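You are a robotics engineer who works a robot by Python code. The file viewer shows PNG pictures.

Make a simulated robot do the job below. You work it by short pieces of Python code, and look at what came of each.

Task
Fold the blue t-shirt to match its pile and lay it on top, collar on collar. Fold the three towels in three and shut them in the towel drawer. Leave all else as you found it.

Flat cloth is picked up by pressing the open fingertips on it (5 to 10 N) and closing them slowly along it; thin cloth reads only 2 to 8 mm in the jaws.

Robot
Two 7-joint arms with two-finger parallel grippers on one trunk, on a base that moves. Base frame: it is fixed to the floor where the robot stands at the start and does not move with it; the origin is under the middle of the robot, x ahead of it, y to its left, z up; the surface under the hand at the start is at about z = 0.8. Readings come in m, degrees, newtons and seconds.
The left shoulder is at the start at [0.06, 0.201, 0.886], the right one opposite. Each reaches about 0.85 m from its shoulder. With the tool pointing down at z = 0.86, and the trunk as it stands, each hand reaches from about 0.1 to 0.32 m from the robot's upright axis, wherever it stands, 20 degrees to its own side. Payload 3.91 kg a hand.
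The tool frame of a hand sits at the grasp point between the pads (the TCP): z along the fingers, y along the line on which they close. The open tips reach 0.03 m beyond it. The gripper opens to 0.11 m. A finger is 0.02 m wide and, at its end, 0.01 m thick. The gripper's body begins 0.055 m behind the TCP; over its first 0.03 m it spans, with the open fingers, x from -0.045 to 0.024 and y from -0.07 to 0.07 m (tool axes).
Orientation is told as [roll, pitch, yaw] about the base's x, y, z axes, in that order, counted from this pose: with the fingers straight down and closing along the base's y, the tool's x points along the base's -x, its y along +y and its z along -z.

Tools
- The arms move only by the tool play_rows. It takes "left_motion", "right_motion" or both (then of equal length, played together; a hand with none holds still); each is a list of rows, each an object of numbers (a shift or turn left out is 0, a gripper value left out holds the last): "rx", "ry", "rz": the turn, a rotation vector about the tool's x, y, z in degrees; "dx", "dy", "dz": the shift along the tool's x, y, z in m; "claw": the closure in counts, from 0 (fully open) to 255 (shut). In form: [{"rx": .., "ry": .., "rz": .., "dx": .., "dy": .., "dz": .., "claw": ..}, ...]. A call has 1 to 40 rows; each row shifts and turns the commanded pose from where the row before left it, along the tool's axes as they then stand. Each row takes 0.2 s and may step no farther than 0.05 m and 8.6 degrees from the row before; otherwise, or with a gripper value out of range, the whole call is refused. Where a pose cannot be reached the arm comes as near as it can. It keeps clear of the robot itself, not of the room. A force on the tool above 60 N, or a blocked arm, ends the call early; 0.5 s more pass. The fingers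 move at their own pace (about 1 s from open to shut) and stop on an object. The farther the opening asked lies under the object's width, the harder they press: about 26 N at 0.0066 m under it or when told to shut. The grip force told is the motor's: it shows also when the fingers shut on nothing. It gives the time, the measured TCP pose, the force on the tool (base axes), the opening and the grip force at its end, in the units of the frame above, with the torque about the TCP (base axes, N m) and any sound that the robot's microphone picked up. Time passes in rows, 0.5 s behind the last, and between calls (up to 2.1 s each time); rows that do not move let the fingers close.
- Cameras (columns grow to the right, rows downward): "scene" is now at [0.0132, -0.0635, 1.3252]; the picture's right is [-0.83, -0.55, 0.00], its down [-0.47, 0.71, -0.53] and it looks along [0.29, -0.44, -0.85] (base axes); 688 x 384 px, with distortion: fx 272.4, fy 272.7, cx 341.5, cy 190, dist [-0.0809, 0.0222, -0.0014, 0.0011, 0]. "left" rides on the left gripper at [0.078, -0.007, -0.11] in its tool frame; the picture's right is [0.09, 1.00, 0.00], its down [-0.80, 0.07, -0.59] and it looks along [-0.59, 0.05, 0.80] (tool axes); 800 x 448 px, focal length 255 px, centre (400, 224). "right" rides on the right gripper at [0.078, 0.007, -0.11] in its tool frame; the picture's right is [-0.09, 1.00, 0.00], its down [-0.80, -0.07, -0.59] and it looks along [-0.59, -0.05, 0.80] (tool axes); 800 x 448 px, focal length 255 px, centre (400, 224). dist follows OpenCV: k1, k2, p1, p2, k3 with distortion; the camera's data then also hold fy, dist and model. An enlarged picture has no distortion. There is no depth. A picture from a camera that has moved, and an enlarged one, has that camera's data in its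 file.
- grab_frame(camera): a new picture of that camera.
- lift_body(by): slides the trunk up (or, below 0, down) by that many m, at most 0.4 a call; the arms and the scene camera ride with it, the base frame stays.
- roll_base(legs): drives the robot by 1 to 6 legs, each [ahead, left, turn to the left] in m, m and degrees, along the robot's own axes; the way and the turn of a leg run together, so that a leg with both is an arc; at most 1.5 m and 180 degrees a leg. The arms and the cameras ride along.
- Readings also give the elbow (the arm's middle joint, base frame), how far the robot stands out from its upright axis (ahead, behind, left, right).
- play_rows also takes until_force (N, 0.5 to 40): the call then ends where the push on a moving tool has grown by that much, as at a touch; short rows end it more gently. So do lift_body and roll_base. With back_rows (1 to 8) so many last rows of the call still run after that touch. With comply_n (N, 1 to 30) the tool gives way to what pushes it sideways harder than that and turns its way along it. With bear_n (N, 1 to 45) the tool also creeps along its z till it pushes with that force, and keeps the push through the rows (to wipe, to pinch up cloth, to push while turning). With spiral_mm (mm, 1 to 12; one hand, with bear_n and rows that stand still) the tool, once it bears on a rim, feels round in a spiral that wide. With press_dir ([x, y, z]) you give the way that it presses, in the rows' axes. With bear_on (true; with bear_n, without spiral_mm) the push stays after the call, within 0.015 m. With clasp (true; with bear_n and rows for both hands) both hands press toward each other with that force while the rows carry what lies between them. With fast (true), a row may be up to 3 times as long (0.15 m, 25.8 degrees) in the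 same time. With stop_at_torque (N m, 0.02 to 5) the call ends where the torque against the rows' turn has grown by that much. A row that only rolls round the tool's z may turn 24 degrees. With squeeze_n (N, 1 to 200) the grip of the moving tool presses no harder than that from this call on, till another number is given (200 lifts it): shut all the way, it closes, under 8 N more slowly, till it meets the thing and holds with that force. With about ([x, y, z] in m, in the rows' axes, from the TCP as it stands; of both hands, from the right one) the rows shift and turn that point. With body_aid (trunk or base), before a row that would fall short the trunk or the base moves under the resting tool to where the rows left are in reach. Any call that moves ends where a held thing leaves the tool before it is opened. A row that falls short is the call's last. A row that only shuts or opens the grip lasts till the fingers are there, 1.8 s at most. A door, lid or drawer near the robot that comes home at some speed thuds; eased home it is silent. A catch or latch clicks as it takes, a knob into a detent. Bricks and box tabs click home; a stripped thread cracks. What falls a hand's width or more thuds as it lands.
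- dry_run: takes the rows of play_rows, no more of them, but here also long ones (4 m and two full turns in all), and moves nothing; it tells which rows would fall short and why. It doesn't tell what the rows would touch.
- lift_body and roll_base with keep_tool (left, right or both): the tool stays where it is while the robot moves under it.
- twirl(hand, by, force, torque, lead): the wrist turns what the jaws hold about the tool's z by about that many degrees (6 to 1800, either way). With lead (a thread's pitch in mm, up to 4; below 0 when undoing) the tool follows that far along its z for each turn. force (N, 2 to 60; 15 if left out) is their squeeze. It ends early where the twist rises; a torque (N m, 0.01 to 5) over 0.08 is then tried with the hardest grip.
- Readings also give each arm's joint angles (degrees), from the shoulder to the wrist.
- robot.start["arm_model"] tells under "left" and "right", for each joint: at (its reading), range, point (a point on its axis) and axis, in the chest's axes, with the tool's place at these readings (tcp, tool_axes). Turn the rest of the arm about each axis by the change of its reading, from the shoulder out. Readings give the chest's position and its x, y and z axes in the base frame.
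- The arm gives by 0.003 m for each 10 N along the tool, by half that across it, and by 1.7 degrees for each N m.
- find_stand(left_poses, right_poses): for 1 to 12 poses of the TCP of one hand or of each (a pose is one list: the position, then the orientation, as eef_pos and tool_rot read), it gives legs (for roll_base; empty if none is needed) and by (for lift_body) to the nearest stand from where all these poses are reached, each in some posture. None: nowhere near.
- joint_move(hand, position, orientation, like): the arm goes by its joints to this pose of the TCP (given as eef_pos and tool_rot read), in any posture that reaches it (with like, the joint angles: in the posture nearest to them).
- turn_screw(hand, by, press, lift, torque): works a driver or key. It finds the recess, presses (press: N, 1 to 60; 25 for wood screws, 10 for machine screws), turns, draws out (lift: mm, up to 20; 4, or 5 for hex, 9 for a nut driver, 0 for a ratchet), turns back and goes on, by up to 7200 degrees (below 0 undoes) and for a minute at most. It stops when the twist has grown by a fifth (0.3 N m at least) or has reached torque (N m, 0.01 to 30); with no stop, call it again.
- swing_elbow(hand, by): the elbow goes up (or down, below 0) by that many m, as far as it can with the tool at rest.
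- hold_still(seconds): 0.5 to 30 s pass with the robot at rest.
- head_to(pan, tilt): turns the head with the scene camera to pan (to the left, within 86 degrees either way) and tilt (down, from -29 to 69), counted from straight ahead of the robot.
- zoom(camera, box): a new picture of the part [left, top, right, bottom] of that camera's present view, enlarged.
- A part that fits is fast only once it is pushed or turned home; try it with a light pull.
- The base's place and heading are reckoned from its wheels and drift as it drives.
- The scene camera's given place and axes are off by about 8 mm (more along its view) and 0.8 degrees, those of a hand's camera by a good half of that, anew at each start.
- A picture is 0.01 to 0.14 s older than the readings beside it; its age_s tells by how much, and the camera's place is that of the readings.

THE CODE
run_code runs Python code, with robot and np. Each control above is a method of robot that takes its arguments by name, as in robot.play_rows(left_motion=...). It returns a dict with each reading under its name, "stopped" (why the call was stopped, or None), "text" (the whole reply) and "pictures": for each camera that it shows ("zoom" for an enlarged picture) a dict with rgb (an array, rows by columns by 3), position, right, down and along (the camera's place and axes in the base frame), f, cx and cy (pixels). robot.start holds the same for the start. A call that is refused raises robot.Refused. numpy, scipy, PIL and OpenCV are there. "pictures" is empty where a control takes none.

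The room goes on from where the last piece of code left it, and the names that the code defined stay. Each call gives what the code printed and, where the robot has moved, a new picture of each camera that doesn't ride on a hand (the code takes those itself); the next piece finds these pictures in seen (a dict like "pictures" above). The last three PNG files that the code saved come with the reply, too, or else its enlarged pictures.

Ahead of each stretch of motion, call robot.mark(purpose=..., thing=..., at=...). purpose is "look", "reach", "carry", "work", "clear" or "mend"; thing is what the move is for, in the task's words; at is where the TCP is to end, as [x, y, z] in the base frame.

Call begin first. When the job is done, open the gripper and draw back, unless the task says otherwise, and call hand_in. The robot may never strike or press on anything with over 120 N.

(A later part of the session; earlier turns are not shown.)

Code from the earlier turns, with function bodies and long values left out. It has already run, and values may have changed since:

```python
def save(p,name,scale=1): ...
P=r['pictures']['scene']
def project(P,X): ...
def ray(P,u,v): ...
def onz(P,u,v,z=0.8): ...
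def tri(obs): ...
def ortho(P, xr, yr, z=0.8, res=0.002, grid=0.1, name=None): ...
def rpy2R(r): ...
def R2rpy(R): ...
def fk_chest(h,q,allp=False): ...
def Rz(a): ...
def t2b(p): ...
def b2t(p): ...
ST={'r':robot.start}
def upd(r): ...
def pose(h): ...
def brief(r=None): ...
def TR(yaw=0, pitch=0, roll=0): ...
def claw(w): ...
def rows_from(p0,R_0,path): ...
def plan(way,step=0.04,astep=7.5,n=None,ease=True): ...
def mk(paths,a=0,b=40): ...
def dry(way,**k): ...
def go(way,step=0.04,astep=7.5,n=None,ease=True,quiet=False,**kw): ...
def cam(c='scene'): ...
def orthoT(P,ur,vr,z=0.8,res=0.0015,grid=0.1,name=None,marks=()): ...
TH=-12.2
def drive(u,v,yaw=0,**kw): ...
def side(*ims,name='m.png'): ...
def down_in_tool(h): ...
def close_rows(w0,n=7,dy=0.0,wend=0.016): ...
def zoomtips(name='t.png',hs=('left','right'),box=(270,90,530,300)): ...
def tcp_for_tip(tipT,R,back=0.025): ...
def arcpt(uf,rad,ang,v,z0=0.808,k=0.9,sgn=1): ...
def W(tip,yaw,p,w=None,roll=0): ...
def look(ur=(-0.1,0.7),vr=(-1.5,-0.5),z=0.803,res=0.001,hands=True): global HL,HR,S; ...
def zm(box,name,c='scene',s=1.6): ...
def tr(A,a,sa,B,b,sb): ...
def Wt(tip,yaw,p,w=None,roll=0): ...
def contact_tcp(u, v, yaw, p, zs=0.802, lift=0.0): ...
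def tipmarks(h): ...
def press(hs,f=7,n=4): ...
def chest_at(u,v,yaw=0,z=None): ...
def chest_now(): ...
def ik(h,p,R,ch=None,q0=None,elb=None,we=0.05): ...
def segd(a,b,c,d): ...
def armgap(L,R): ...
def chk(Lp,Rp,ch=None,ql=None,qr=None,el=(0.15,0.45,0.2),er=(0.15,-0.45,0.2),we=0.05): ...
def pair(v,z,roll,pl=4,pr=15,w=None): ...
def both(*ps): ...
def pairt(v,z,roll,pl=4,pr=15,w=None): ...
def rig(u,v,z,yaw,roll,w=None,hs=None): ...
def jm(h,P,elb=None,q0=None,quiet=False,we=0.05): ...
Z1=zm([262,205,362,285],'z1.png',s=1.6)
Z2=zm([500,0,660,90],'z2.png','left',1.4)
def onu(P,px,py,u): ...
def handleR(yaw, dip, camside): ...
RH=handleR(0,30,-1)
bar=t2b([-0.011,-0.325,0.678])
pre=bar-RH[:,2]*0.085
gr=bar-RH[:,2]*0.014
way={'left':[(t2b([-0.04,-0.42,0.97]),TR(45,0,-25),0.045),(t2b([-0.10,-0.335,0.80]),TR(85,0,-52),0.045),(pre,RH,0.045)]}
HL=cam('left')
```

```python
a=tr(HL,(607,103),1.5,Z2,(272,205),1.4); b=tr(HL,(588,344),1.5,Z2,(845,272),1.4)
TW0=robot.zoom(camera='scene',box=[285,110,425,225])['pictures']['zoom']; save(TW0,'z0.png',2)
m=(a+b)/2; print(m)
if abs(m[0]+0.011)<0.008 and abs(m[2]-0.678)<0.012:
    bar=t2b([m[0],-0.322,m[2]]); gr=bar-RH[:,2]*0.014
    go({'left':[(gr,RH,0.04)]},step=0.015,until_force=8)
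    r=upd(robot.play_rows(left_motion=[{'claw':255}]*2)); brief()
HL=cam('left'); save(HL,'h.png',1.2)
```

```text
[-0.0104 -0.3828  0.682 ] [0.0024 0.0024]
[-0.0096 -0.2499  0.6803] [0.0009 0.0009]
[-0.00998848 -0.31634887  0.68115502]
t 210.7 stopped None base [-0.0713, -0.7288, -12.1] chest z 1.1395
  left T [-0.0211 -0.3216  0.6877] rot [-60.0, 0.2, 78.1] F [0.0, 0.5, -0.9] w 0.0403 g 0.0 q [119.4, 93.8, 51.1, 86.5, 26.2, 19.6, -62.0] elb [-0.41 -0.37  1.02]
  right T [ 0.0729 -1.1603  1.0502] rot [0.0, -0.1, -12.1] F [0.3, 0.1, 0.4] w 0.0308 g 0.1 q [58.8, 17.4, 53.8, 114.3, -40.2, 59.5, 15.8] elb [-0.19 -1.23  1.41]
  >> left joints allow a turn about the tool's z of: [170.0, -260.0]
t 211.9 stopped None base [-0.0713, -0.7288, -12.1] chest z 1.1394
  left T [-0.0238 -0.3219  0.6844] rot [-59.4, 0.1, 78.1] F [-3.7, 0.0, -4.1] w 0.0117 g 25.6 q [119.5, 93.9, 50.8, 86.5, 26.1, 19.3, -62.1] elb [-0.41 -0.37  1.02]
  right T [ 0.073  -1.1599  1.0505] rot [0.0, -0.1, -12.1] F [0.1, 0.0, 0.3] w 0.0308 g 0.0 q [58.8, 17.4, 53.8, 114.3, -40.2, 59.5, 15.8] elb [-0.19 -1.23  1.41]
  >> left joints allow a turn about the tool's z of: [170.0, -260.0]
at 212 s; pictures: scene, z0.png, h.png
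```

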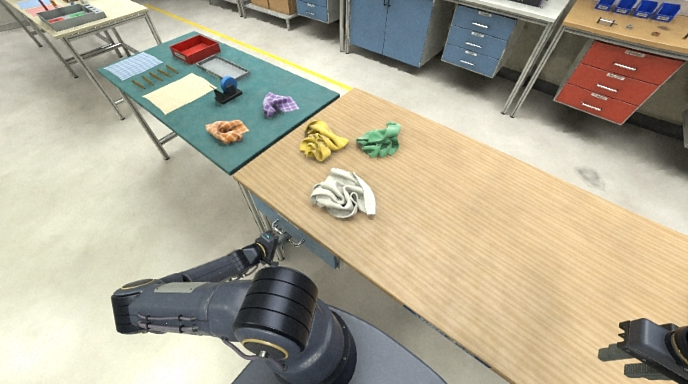

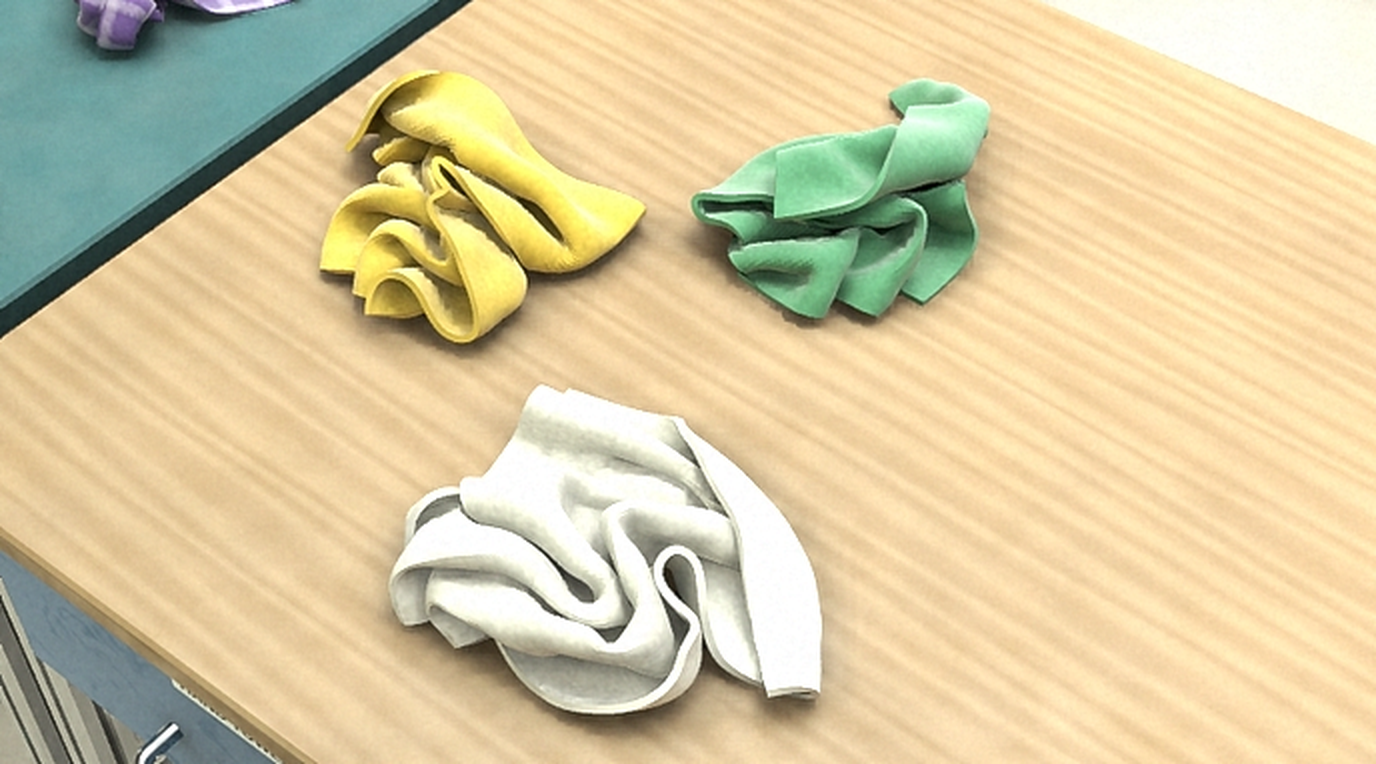

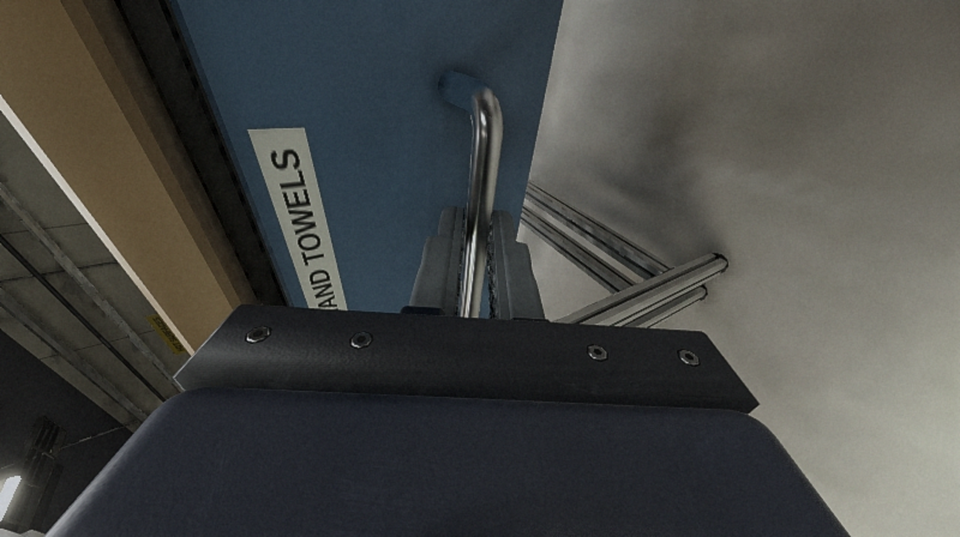

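```python
p,R=pose('left'); U=Rz(TH)@np.array([1.,0,0]); V=Rz(TH)@np.array([0,1.,0])
robot.mark(purpose='work',thing='the towel drawer (pull it open)',at=(p-0.33*U).round(3).tolist())
r=go({'left':[(p-0.03*U+[0,0,-0.002],R,None)]},step=0.01,ease=False,until_force=22)
if not r['stopped']:
    p,R=pose('left')
    r=go({'left':[(p-0.21*U,R,None)]},step=0.02,comply_n=8)
S=cam(); HL=cam('left'); save(HL,'h.png',1.2); save(S,'s.png',2)
```

```text
t 213.6 stopped None base [-0.0713, -0.7288, -12.1] chest z 1.1395
  left T [-0.0494 -0.3216  0.6843] rot [-59.8, 0.0, 77.9] F [3.7, -0.2, -0.8] w 0.0117 g 25.8 q [122.3, 93.1, 49.4, 86.5, 25.2, 22.7, -62.4] elb [-0.42 -0.38  1.02]
  right T [ 0.0732 -1.1599  1.0501] rot [0.0, -0.1, -12.1] F [0.2, 0.1, 0.2] w 0.0308 g 0.2 q [58.8, 17.4, 53.8, 114.3, -40.2, 59.5, 15.8] elb [-0.19 -1.23  1.41]
  >> left joints allow a turn about the tool's z of: [140.0, -260.0]
t 216.7 stopped None base [-0.0713, -0.7287, -12.1] chest z 1.1395
  left T [-0.2592 -0.3196  0.6841] rot [-60.3, -0.2, 78.3] F [4.9, 5.2, -0.9] w 0.0117 g 26.0 q [130.6, 83.0, 24.4, 75.6, 40.0, 56.7, -75.9] elb [-0.46 -0.39  1.09]
  right T [ 0.0726 -1.1596  1.0504] rot [0.0, -0.1, -12.1] F [0.2, 0.2, 0.2] w 0.0308 g 0.1 q [58.8, 17.4, 53.8, 114.3, -40.2, 59.5, 15.8] elb [-0.19 -1.23  1.41]
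  >> left joints allow a turn about the tool's z of: [90.0, -260.0]
at 217 s; pictures: scene, h.png, s.png
```

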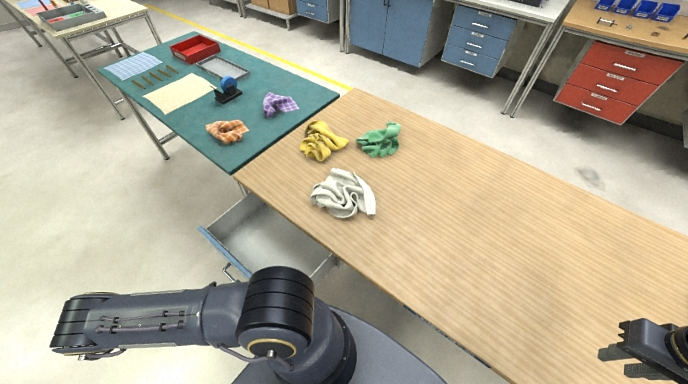

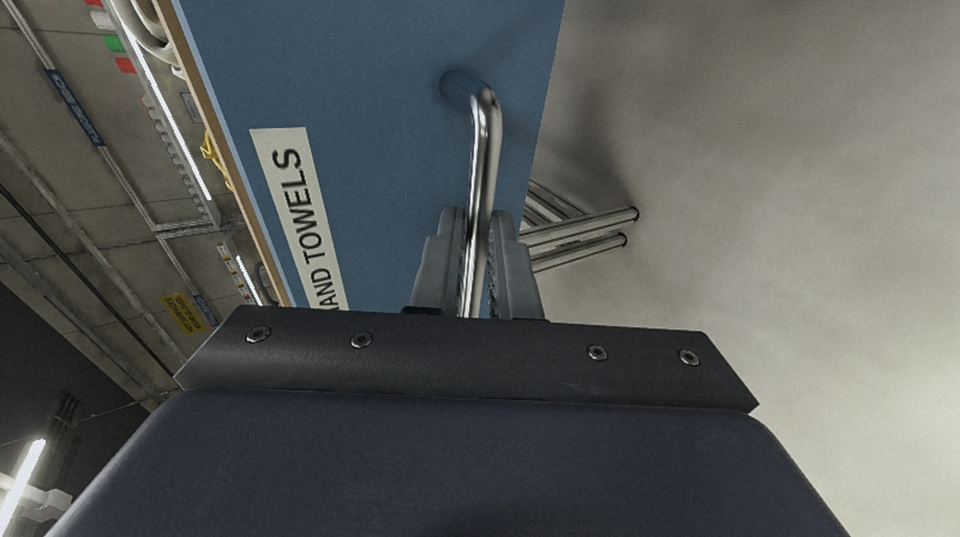

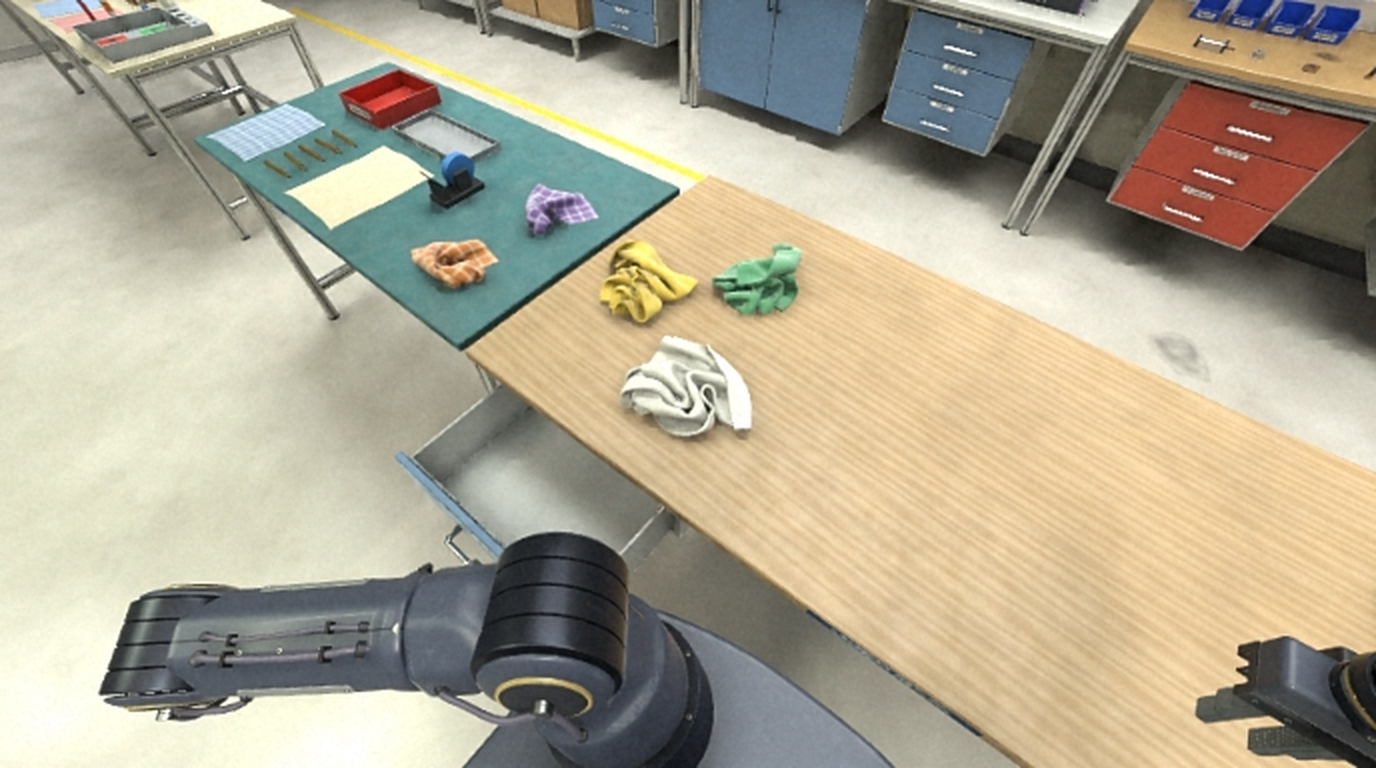

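```python
p,R=pose('left')
way={'left':[(p-0.15*U+0.002*V,R,None)]}
dry(way,step=0.02)
r=go(way,step=0.01,ease=False,until_force=9,comply_n=8)
S=cam(); Z1=zm([150,170,360,330],'z1.png',s=1.8)
```

```text
rows 9 every row is in reach
t 222.9 stopped stopped in row 16 (left hand): the force on the tool changed by as much as was asked; the commanded pose now lies on the row's line, as far along as the tool got base [-0.0715, -0.7288, -12.0] chest z 1.1396
  left T [-0.392  -0.3183  0.6841] rot [-60.4, -0.1, 78.2] F [1.2, 1.8, -0.9] w 0.0117 g 25.5 q [130.0, 86.8, 4.6, 54.1, 48.4, 82.0, -76.7] elb [-0.46 -0.39  1.07]
  right T [ 0.072  -1.1599  1.0505] rot [0.0, -0.2, -12.1] F [-0.2, 0.1, 0.0] w 0.0308 g 0.0 q [58.8, 17.4, 53.8, 114.4, -40.3, 59.5, 15.8] elb [-0.19 -1.23  1.41]
  >> left joints allow a turn about the tool's z of: [90.0, -250.0] | stopped in row 16 (left hand): the force on the tool changed by as much as was asked; the commanded pose now lies on the row's line, as far along as the tool got
at 223 s; pictures: scene, z1.png
```

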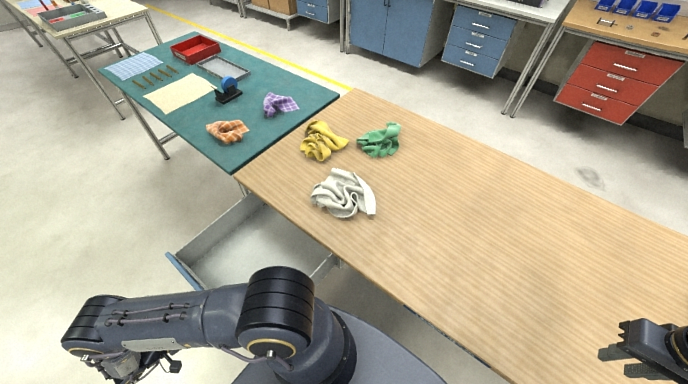

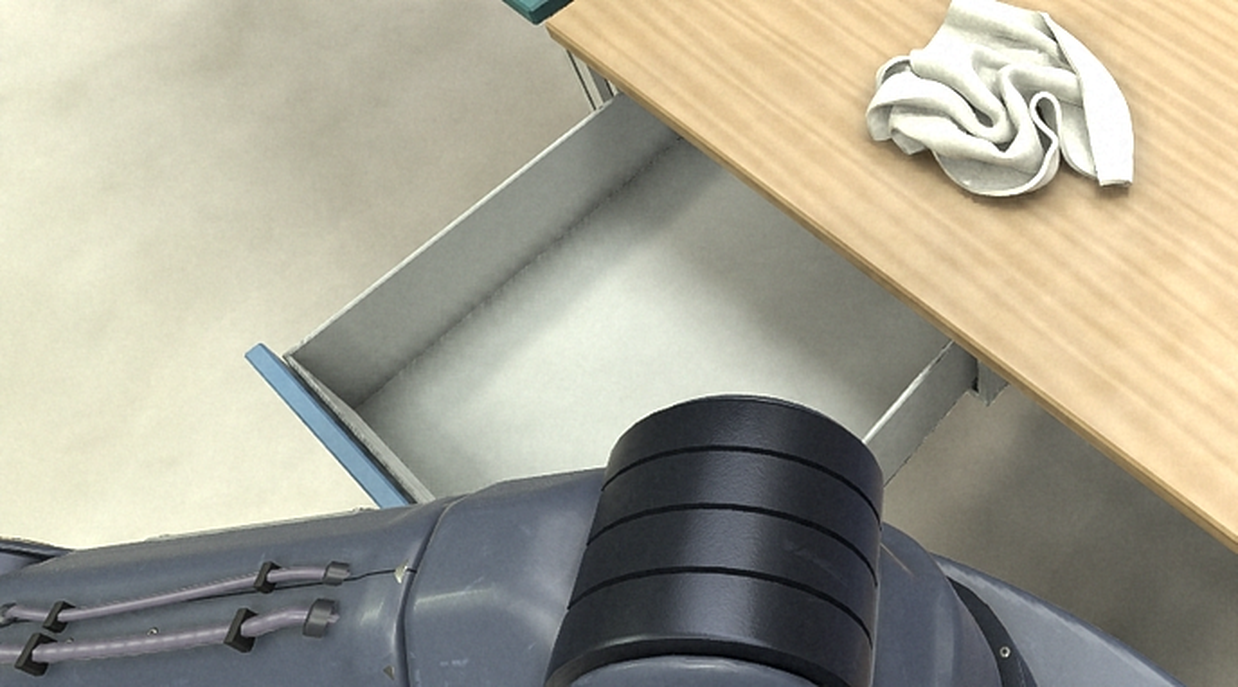

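```python
for z in (0.72,0.735,0.75): print(z,[b2t(onz(Z1,p[0]/1.8,p[1]/1.8,z)).round(3) for p in[(287,357),(620,95),(950,343),(865,440),(247,355)]])
for z in (0.61,0.62,0.63): print(z,[b2t(onz(Z1,p[0]/1.8,p[1]/1.8,z)).round(3) for p in[(355,408),(683,140)]])
DRAWER_GRIP=(pose('left'),list(ST['r']['left_joint angles']))
p,R=pose('left')
robot.mark(purpose='clear',thing='the towel drawer',at=(p-R[:,2]*0.05).round(3).tolist())
r=upd(robot.play_rows(left_motion=[{'claw':claw(0.04)}]))
way={'left':[(p-R[:,2]*0.04,R,0.04),(t2b([-0.42,-0.33,0.83]),TR(85,0,-45),0.04),(t2b([-0.22,-0.36,0.96]),TR(60,0,-20),0.04),(t2b([0.17,-0.46,0.985]),TR(20,0,0),0.04)]}
dry(way)
robot.mark(purpose='reach',thing='the white towel',at=t2b([0.2,-0.54,0.84]).round(3).tolist())
go(way)
HL=cam('left'); save(HL,'h.png',1.5)
```

```text
0.72 [array([-0.325, -0.089,  0.72 ]), array([ 0.027, -0.093,  0.72 ]), array([ 0.025, -0.515,  0.72 ]), array([-0.08 , -0.514,  0.72 ]), array([-0.344, -0.061,  0.72 ])]
0.735 [array([-0.324, -0.101,  0.735]), array([ 0.022, -0.105,  0.735]), array([ 0.02 , -0.52 ,  0.735]), array([-0.083, -0.519,  0.735]), array([-0.343, -0.074,  0.735])]
0.75 [array([-0.323, -0.113,  0.75 ]), array([ 0.017, -0.117,  0.75 ]), array([ 0.015, -0.525,  0.75 ]), array([-0.087, -0.524,  0.75 ]), array([-0.342, -0.087,  0.75 ])]
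0.61 [array([-0.321, -0.095,  0.61 ]), array([ 0.066, -0.105,  0.61 ])]
0.62 [array([-0.32 , -0.102,  0.62 ]), array([ 0.062, -0.113,  0.62 ])]
0.63 [array([-0.32 , -0.109,  0.63 ]), array([ 0.059, -0.12 ,  0.63 ])]
rows 24 every row is in reach
t 230.4 stopped None base [-0.0713, -0.7288, -12.1] chest z 1.1394
  left T [ 0.1716 -0.4603  0.9833] rot [0.3, 0.2, 7.8] F [-0.3, 0.1, 0.1] w 0.0398 g 0.0 q [12.6, 32.9, -10.4, 92.1, -17.6, 49.6, 9.7] elb [-0.06 -0.5   1.39]
  right T [ 0.0735 -1.1608  1.0498] rot [0.1, -0.1, -12.1] F [-0.1, -0.2, 0.4] w 0.0308 g 0.1 q [59.0, 17.3, 53.9, 114.5, -40.1, 59.4, 15.7] elb [-0.19 -1.23  1.41]
  >> left joints allow a turn about the tool's z of: [200.0, -220.0]
at 230 s; pictures: scene, h.png
```

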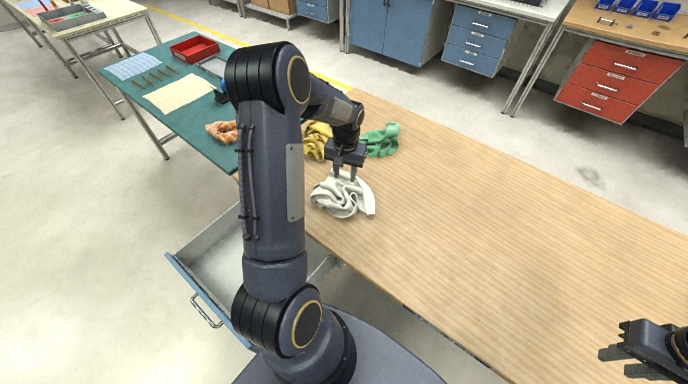

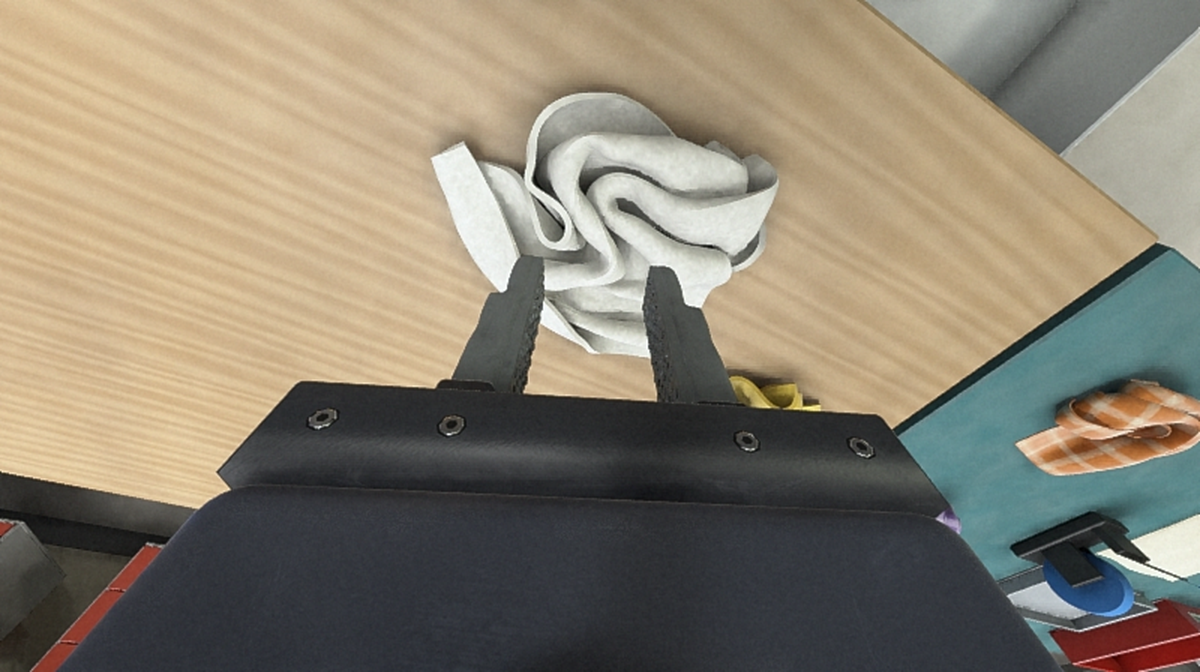

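```python
ZA=zm([275,50,535,250],'z1.png','left',1.7); ZB=zm([300,160,390,225],'z2.png','scene',2)
```

```text
at 230 s; pictures: z1.png, z2.png
```

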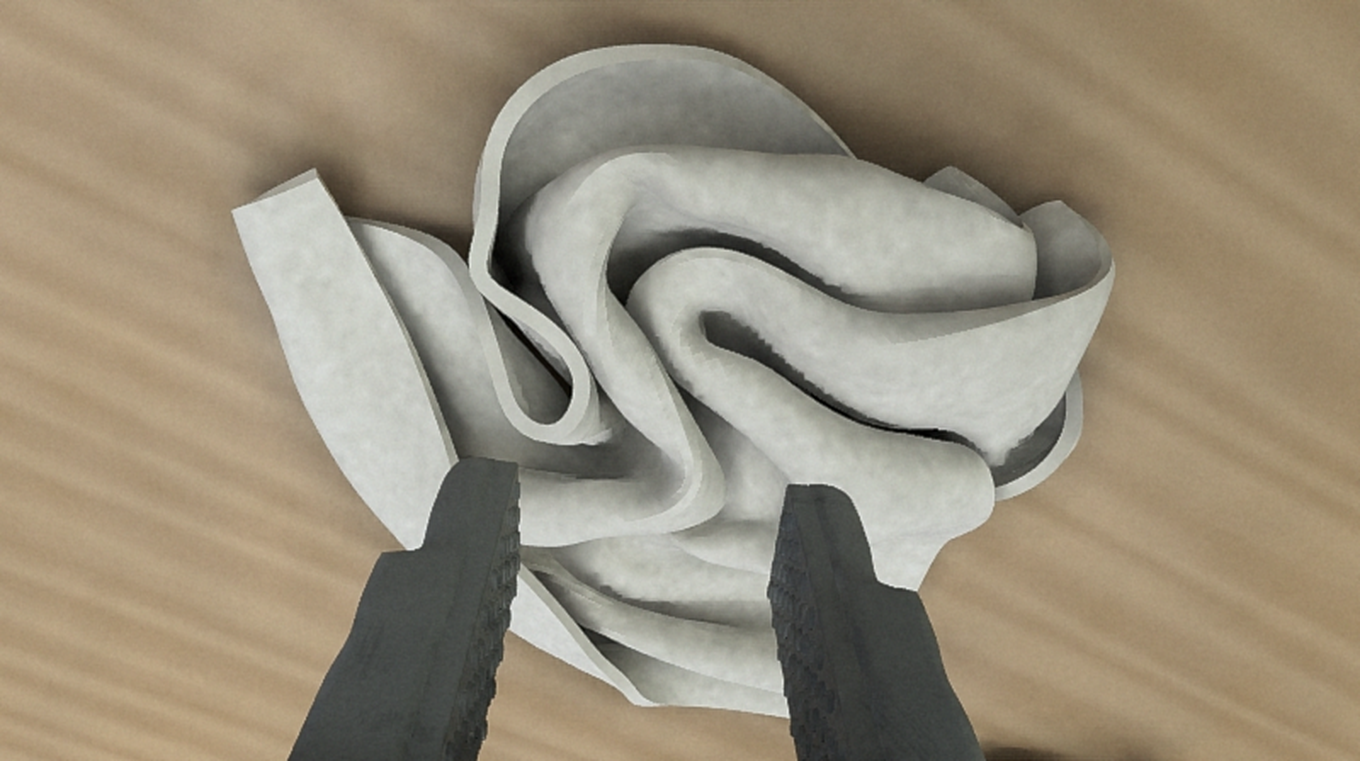

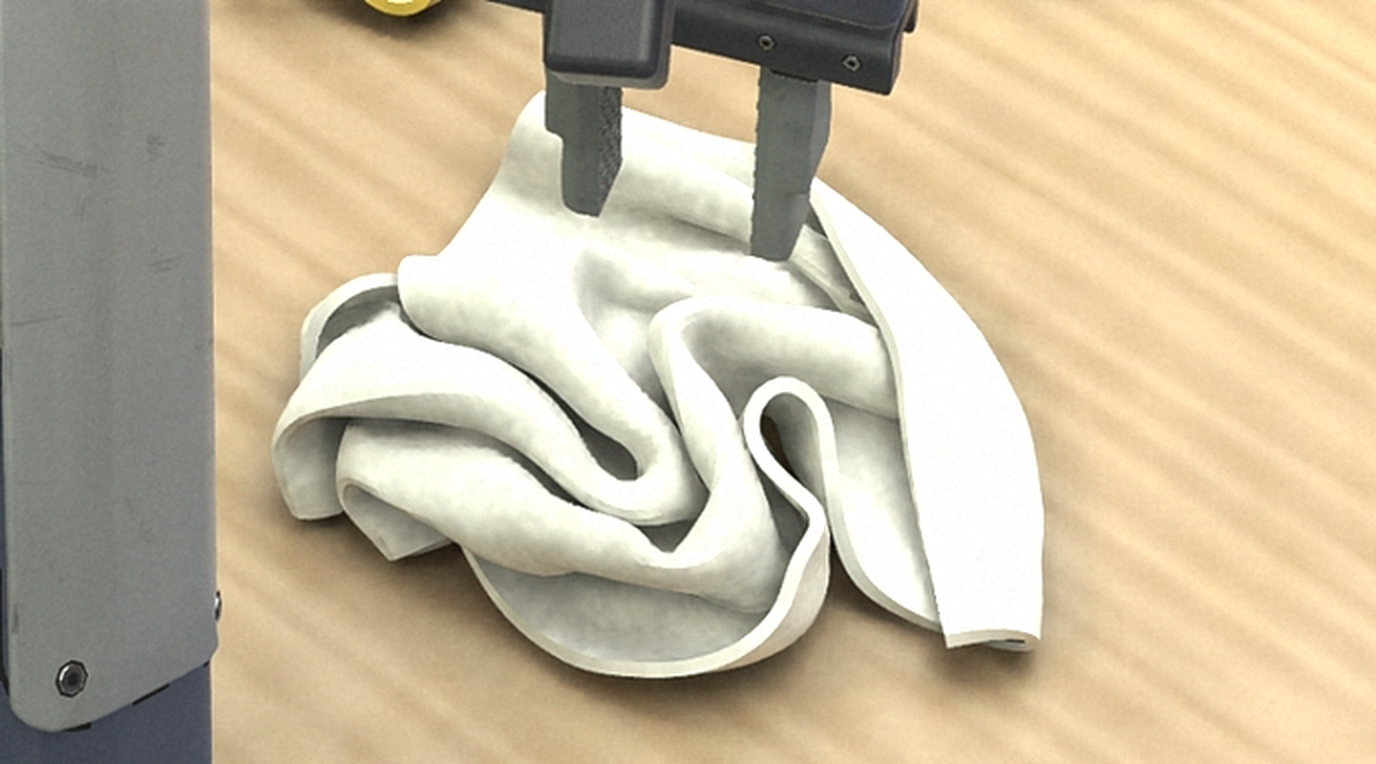

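```python
c1=tr(ZA,(318,177),1.7,ZB,(945,636),2); c2=tr(ZA,(233,211),1.7,ZB,(1040,636),2); c3=tr(ZA,(950,168),1.7,ZB,(390,558),2)
orthoT(ZA,(0.08,0.32),(-0.62,-0.30),z=0.812,res=0.0003,grid=0.02,name='o0.png')
```

```text
[ 0.18   -0.5519  0.8162] [0.0005 0.0005]
[ 0.1995 -0.5718  0.8114] [0.0003 0.0003]
[ 0.1104 -0.3992  0.7983] [0.0008 0.0008]
at 230 s; pictures: o0.png
```

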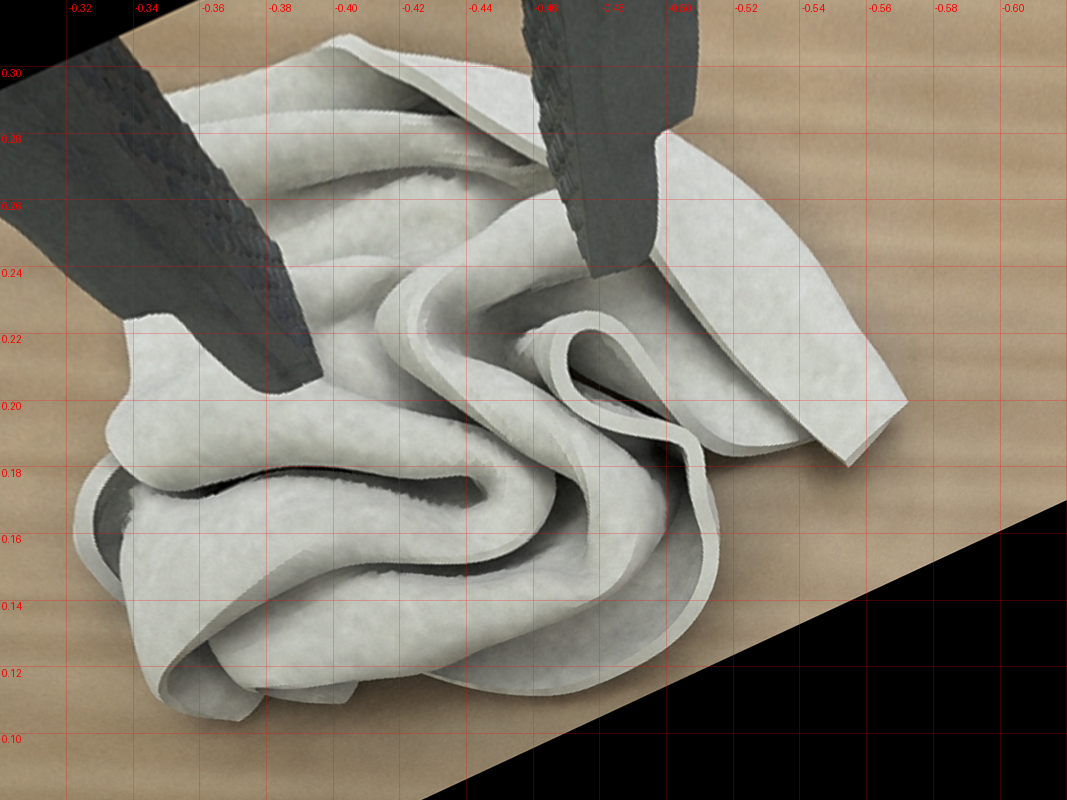

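```python
way={'left':[Wt([0.197,-0.555,0.86],45,0,0.042),Wt([0.1975,-0.555,0.805],45,0,0.042)]}
go(way,step=0.025)
HL=cam('left'); Za=zm([270,90,530,300],'z1.png','left',1.0)
r=upd(robot.play_rows(left_motion=[{'claw':claw(0.022)},{'claw':255},{'claw':255}])); brief()
Zb=zm([270,90,530,300],'z2.png','left',1.0)
```

```text
t 232.8 stopped None base [-0.0713, -0.7288, -12.1] chest z 1.1395
  left T [ 0.1971 -0.5556  0.8353] rot [-0.1, -0.1, 32.8] F [0.0, 0.0, -1.0] w 0.0428 g 0.1 q [3.1, 56.1, -16.6, 91.3, -11.9, 29.7, 43.0] elb [ 0.04 -0.56  1.31]
  right T [ 0.0734 -1.1611  1.0497] rot [0.1, -0.1, -12.1] F [0.1, -0.1, 0.1] w 0.0308 g 0.1 q [59.0, 17.2, 53.9, 114.5, -40.1, 59.4, 15.7] elb [-0.19 -1.23  1.41]
  >> left joints allow a turn about the tool's z of: [250.0, -180.0]
t 235.0 stopped None base [-0.0713, -0.7288, -12.1] chest z 1.1394
  left T [ 0.1974 -0.5549  0.836 ] rot [-0.2, 0.0, 32.7] F [-0.2, 0.0, -0.2] w 0.0048 g 26.2 q [3.3, 56.0, -16.3, 91.2, -11.9, 29.9, 42.7] elb [ 0.04 -0.56  1.31]
  right T [ 0.0735 -1.1611  1.0497] rot [0.1, -0.1, -12.1] F [-0.2, 0.0, 0.0] w 0.0308 g 0.1 q [59.0, 17.2, 53.9, 114.5, -40.1, 59.4, 15.7] elb [-0.19 -1.23  1.41]
  >> left joints allow a turn about the tool's z of: [250.0, -180.0]
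at 235 s; pictures: scene, z1.png, z2.png
```

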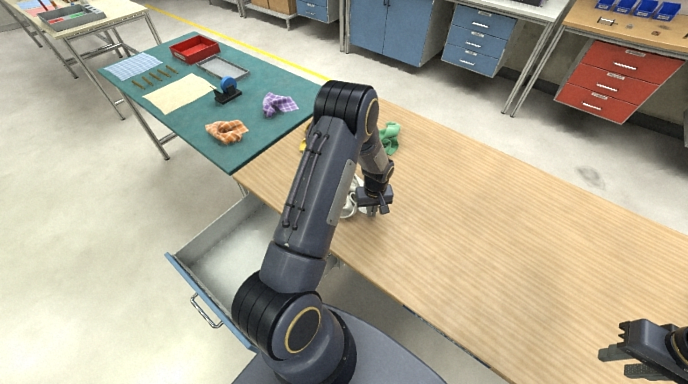

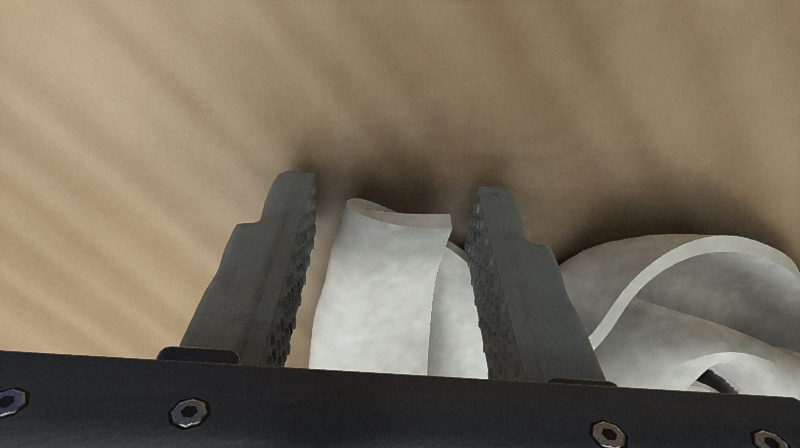

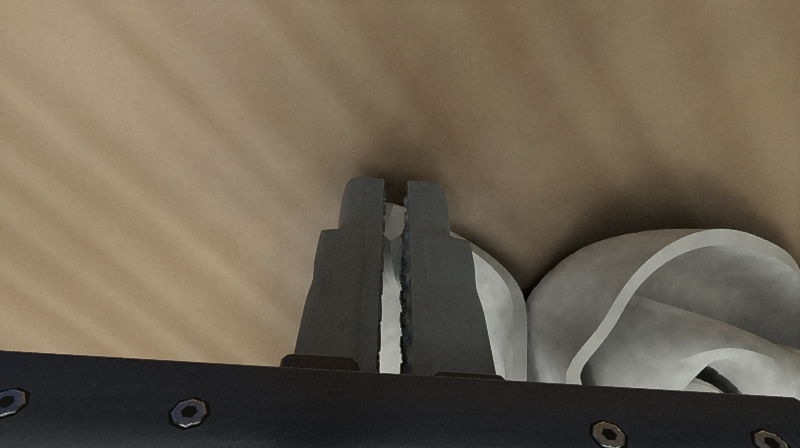

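```python
way={'left':[Wt([0.21,-0.55,0.93],30,0),Wt([0.23,-0.60,1.15],-20,0,None,15),Wt([0.25,-0.70,1.32],-70,0,None,45),Wt([0.26,-0.74,1.42],-90,0,None,65)]}
dry(way)
robot.mark(purpose='work',thing='the white towel (shake it out by a corner)',at=way['left'][-1][0].round(3).tolist())
go(way)
r=upd(robot.head_to(pan=0,tilt=42))
S=cam(); save(S,'s.png',2); HL=cam('left'); HR=cam('right'); side(HL,HR,name='h.png')
```

```text
rows 25 every row is in reach
t 240.5 stopped None base [-0.0713, -0.7288, -12.1] chest z 1.1394
  left T [ 0.2341 -0.7405  1.4326] rot [65.0, 0.0, -102.2] F [0.1, 0.9, -1.5] w 0.0043 g 26.5 q [-32.6, 9.0, 6.4, 83.1, -62.1, 51.0, -39.5] elb [-0.2  -0.55  1.46]
  right T [ 0.0735 -1.1614  1.0496] rot [0.1, -0.1, -12.1] F [0.1, -0.1, 0.2] w 0.0308 g 0.2 q [58.9, 17.4, 53.8, 114.4, -40.2, 59.5, 15.8] elb [-0.19 -1.23  1.41]
  >> left joints allow a turn about the tool's z of: [130.0, -210.0]
at 243 s; pictures: scene, s.png, h.png
```

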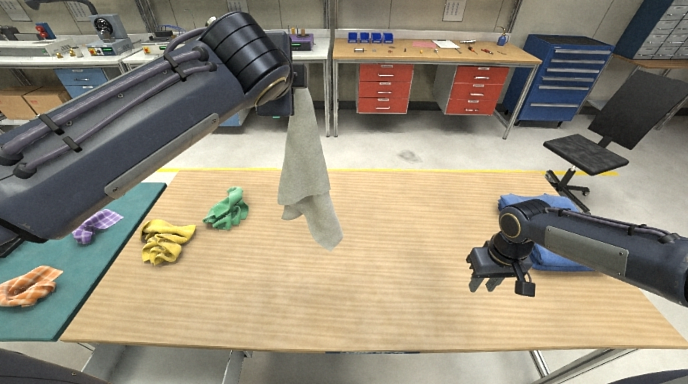

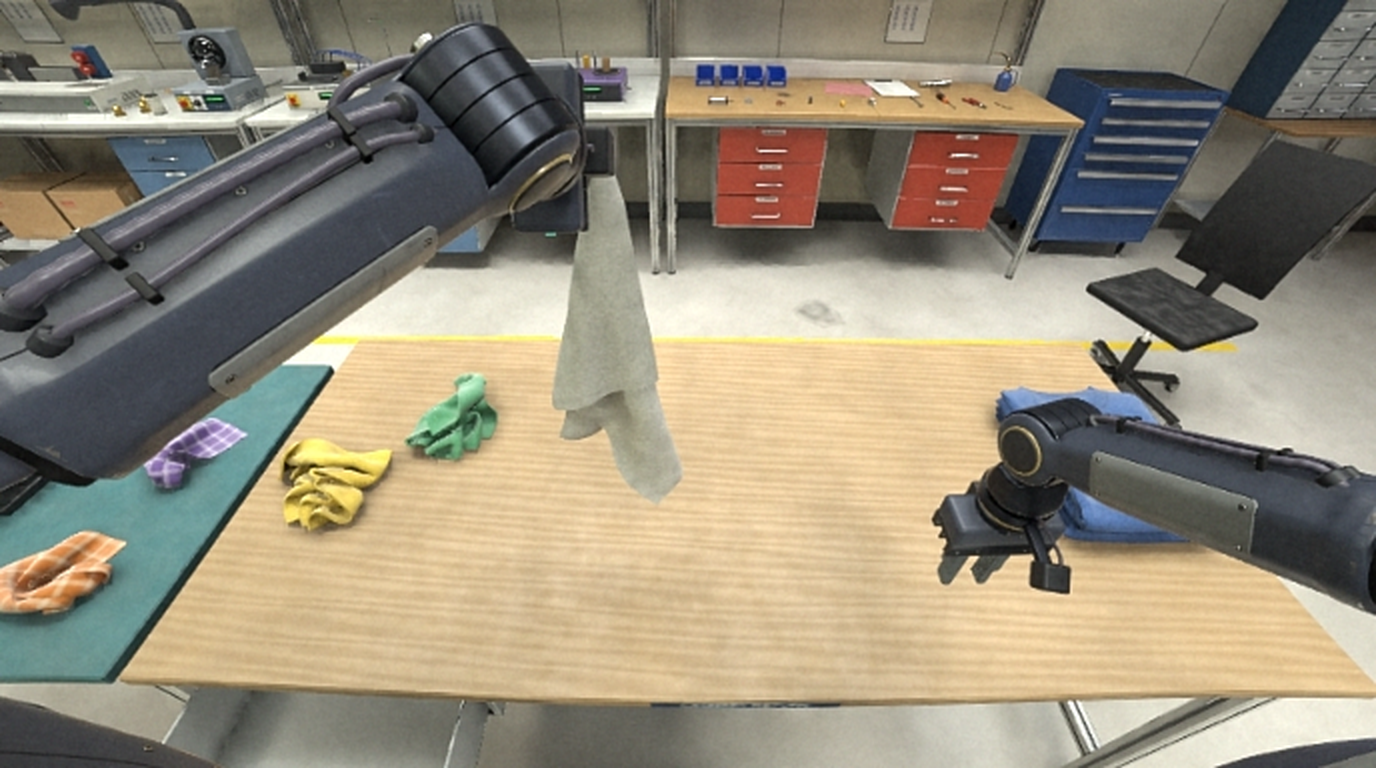

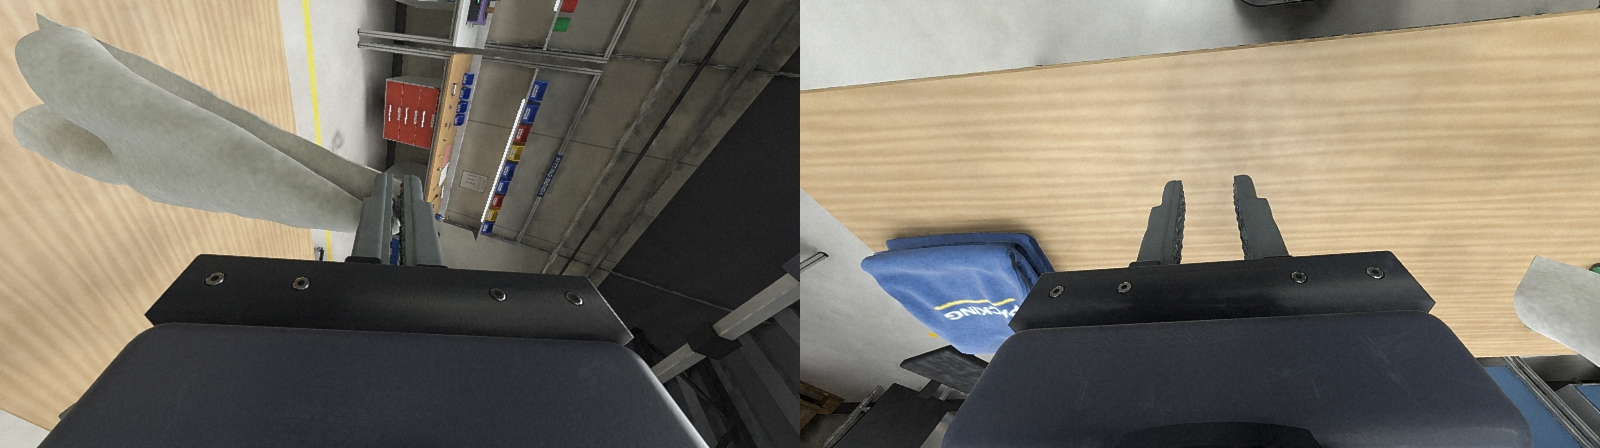

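```python
ZB=zm([230,140,390,260],'z1.png','scene',2); ZA=zm([0,0,260,200],'z2.png','left',1.6)
print(tri([(S,657/2,502/2),(HR,735,256)]))
X,e=tri([(S,657/2,502/2),(HR,735,256)]); print(b2t(X))
print([onu(S,p[0]/2,p[1]/2,0.25).round(3) for p in[(658,381),(555,406),(565,437),(657,502)]])
```

```text
(array([ 0.44907534, -0.80195996,  0.95764159]), [np.float64(0.001645308538983841), np.float64(0.0016453085389837242)])
[ 0.22105986 -0.80441144  0.95764159]
[array([ 0.25 , -0.811,  1.162]), array([ 0.25 , -0.679,  1.119]), array([ 0.25 , -0.683,  1.06 ]), array([ 0.25 , -0.802,  0.914])]
at 244 s; pictures: z1.png, z2.png
```

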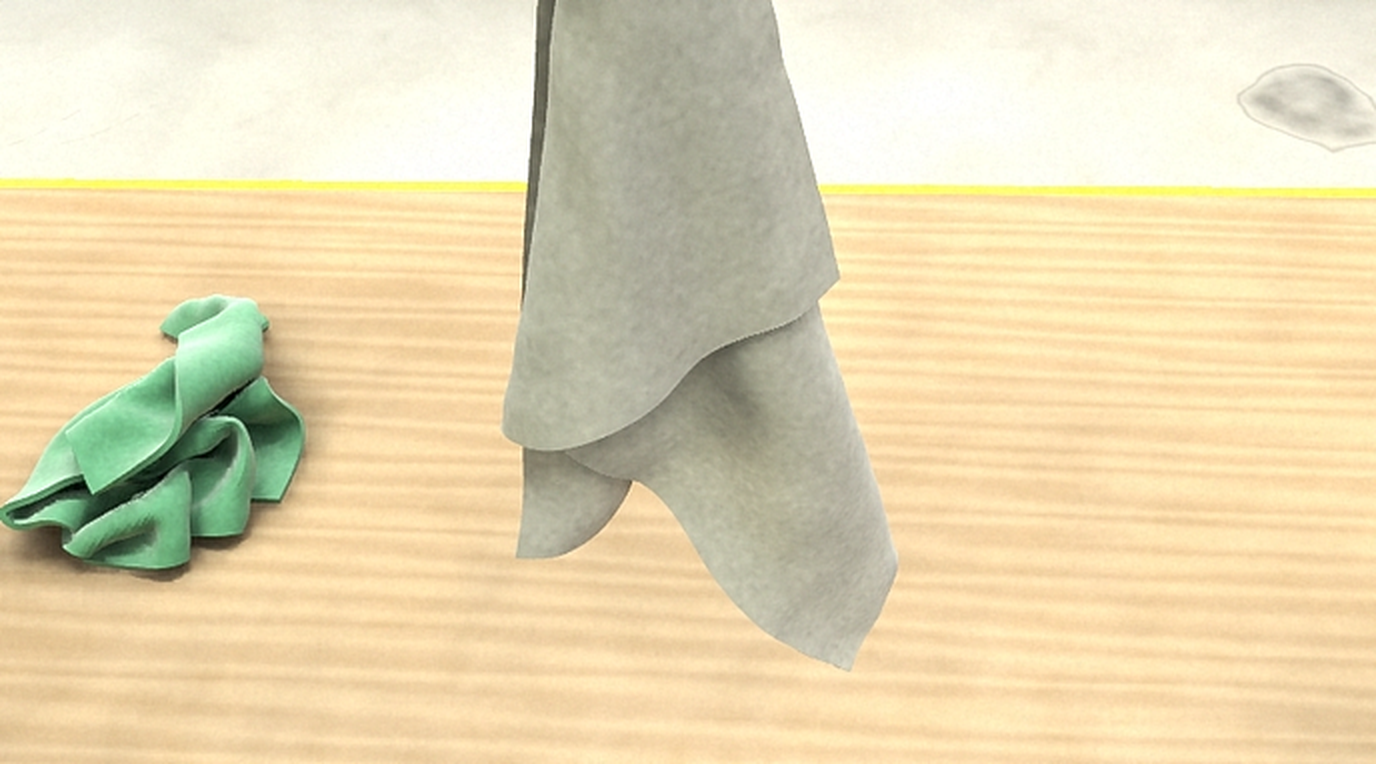

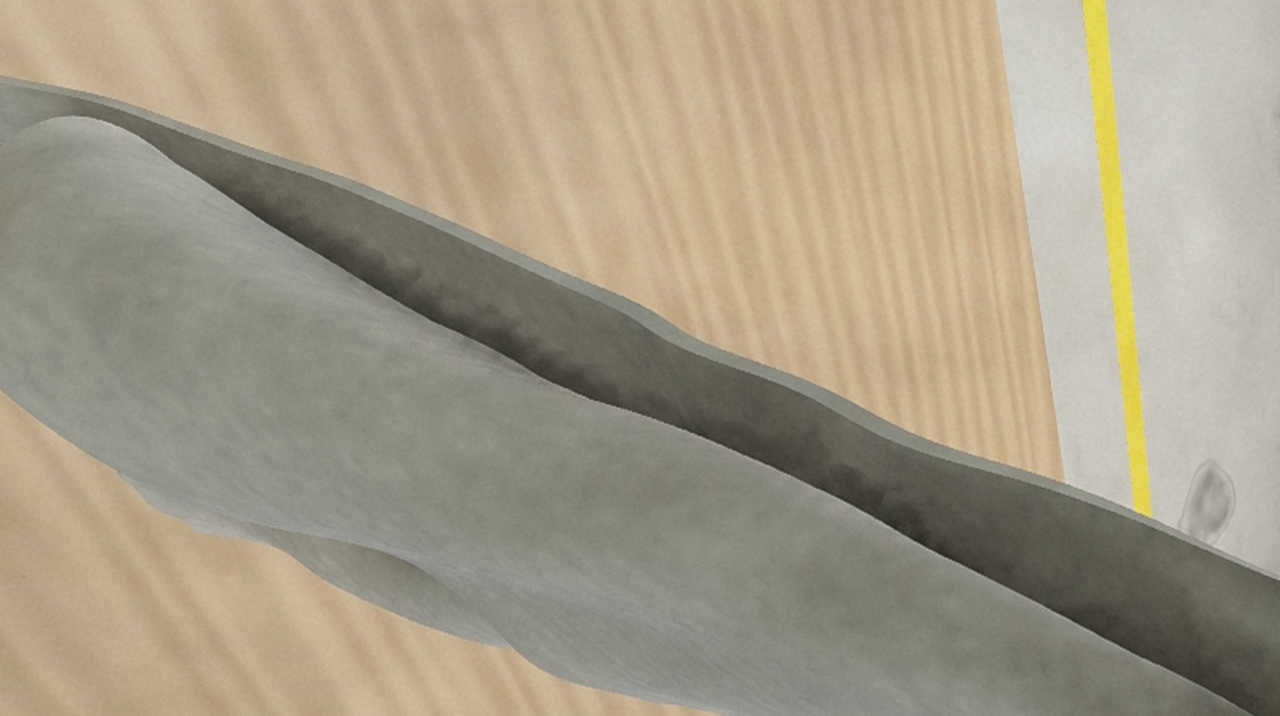

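```python
way={'right':[Wt([0.15,-1.05,1.12],45,35,0.05),Wt([0.225,-0.90,1.19],85,70,0.05)]}
dry(way)
robot.mark(purpose='reach',thing='the white towel (second corner)',at=t2b([0.23,-0.81,1.19]).round(3).tolist())
go(way)
S=cam(); HR=cam('right'); ZB=zm([270,140,400,240],'z1.png','scene',1.6); save(HR,'h.png',1.5)
```

```text
rows 17 every row is in reach
t 248.2 stopped None base [-0.0713, -0.7288, -12.1] chest z 1.1395
  left T [ 0.234  -0.7405  1.4325] rot [65.0, 0.0, -102.2] F [-0.2, 0.4, -1.2] w 0.0043 g 25.8 q [-32.7, 8.9, 6.4, 83.2, -62.2, 51.1, -39.3] elb [-0.2  -0.55  1.46]
  right T [ 0.2231 -0.9281  1.1996] rot [-0.1, -69.9, 72.9] F [0.1, 0.8, 0.2] w 0.0496 g 0.1 q [47.2, 56.5, 80.3, 87.6, -11.3, 54.6, -68.1] elb [-0.05 -1.3   1.24]
  >> right joints allow a turn about the tool's z of: [280.0, -140.0]
at 249 s; pictures: scene, z1.png, h.png
```

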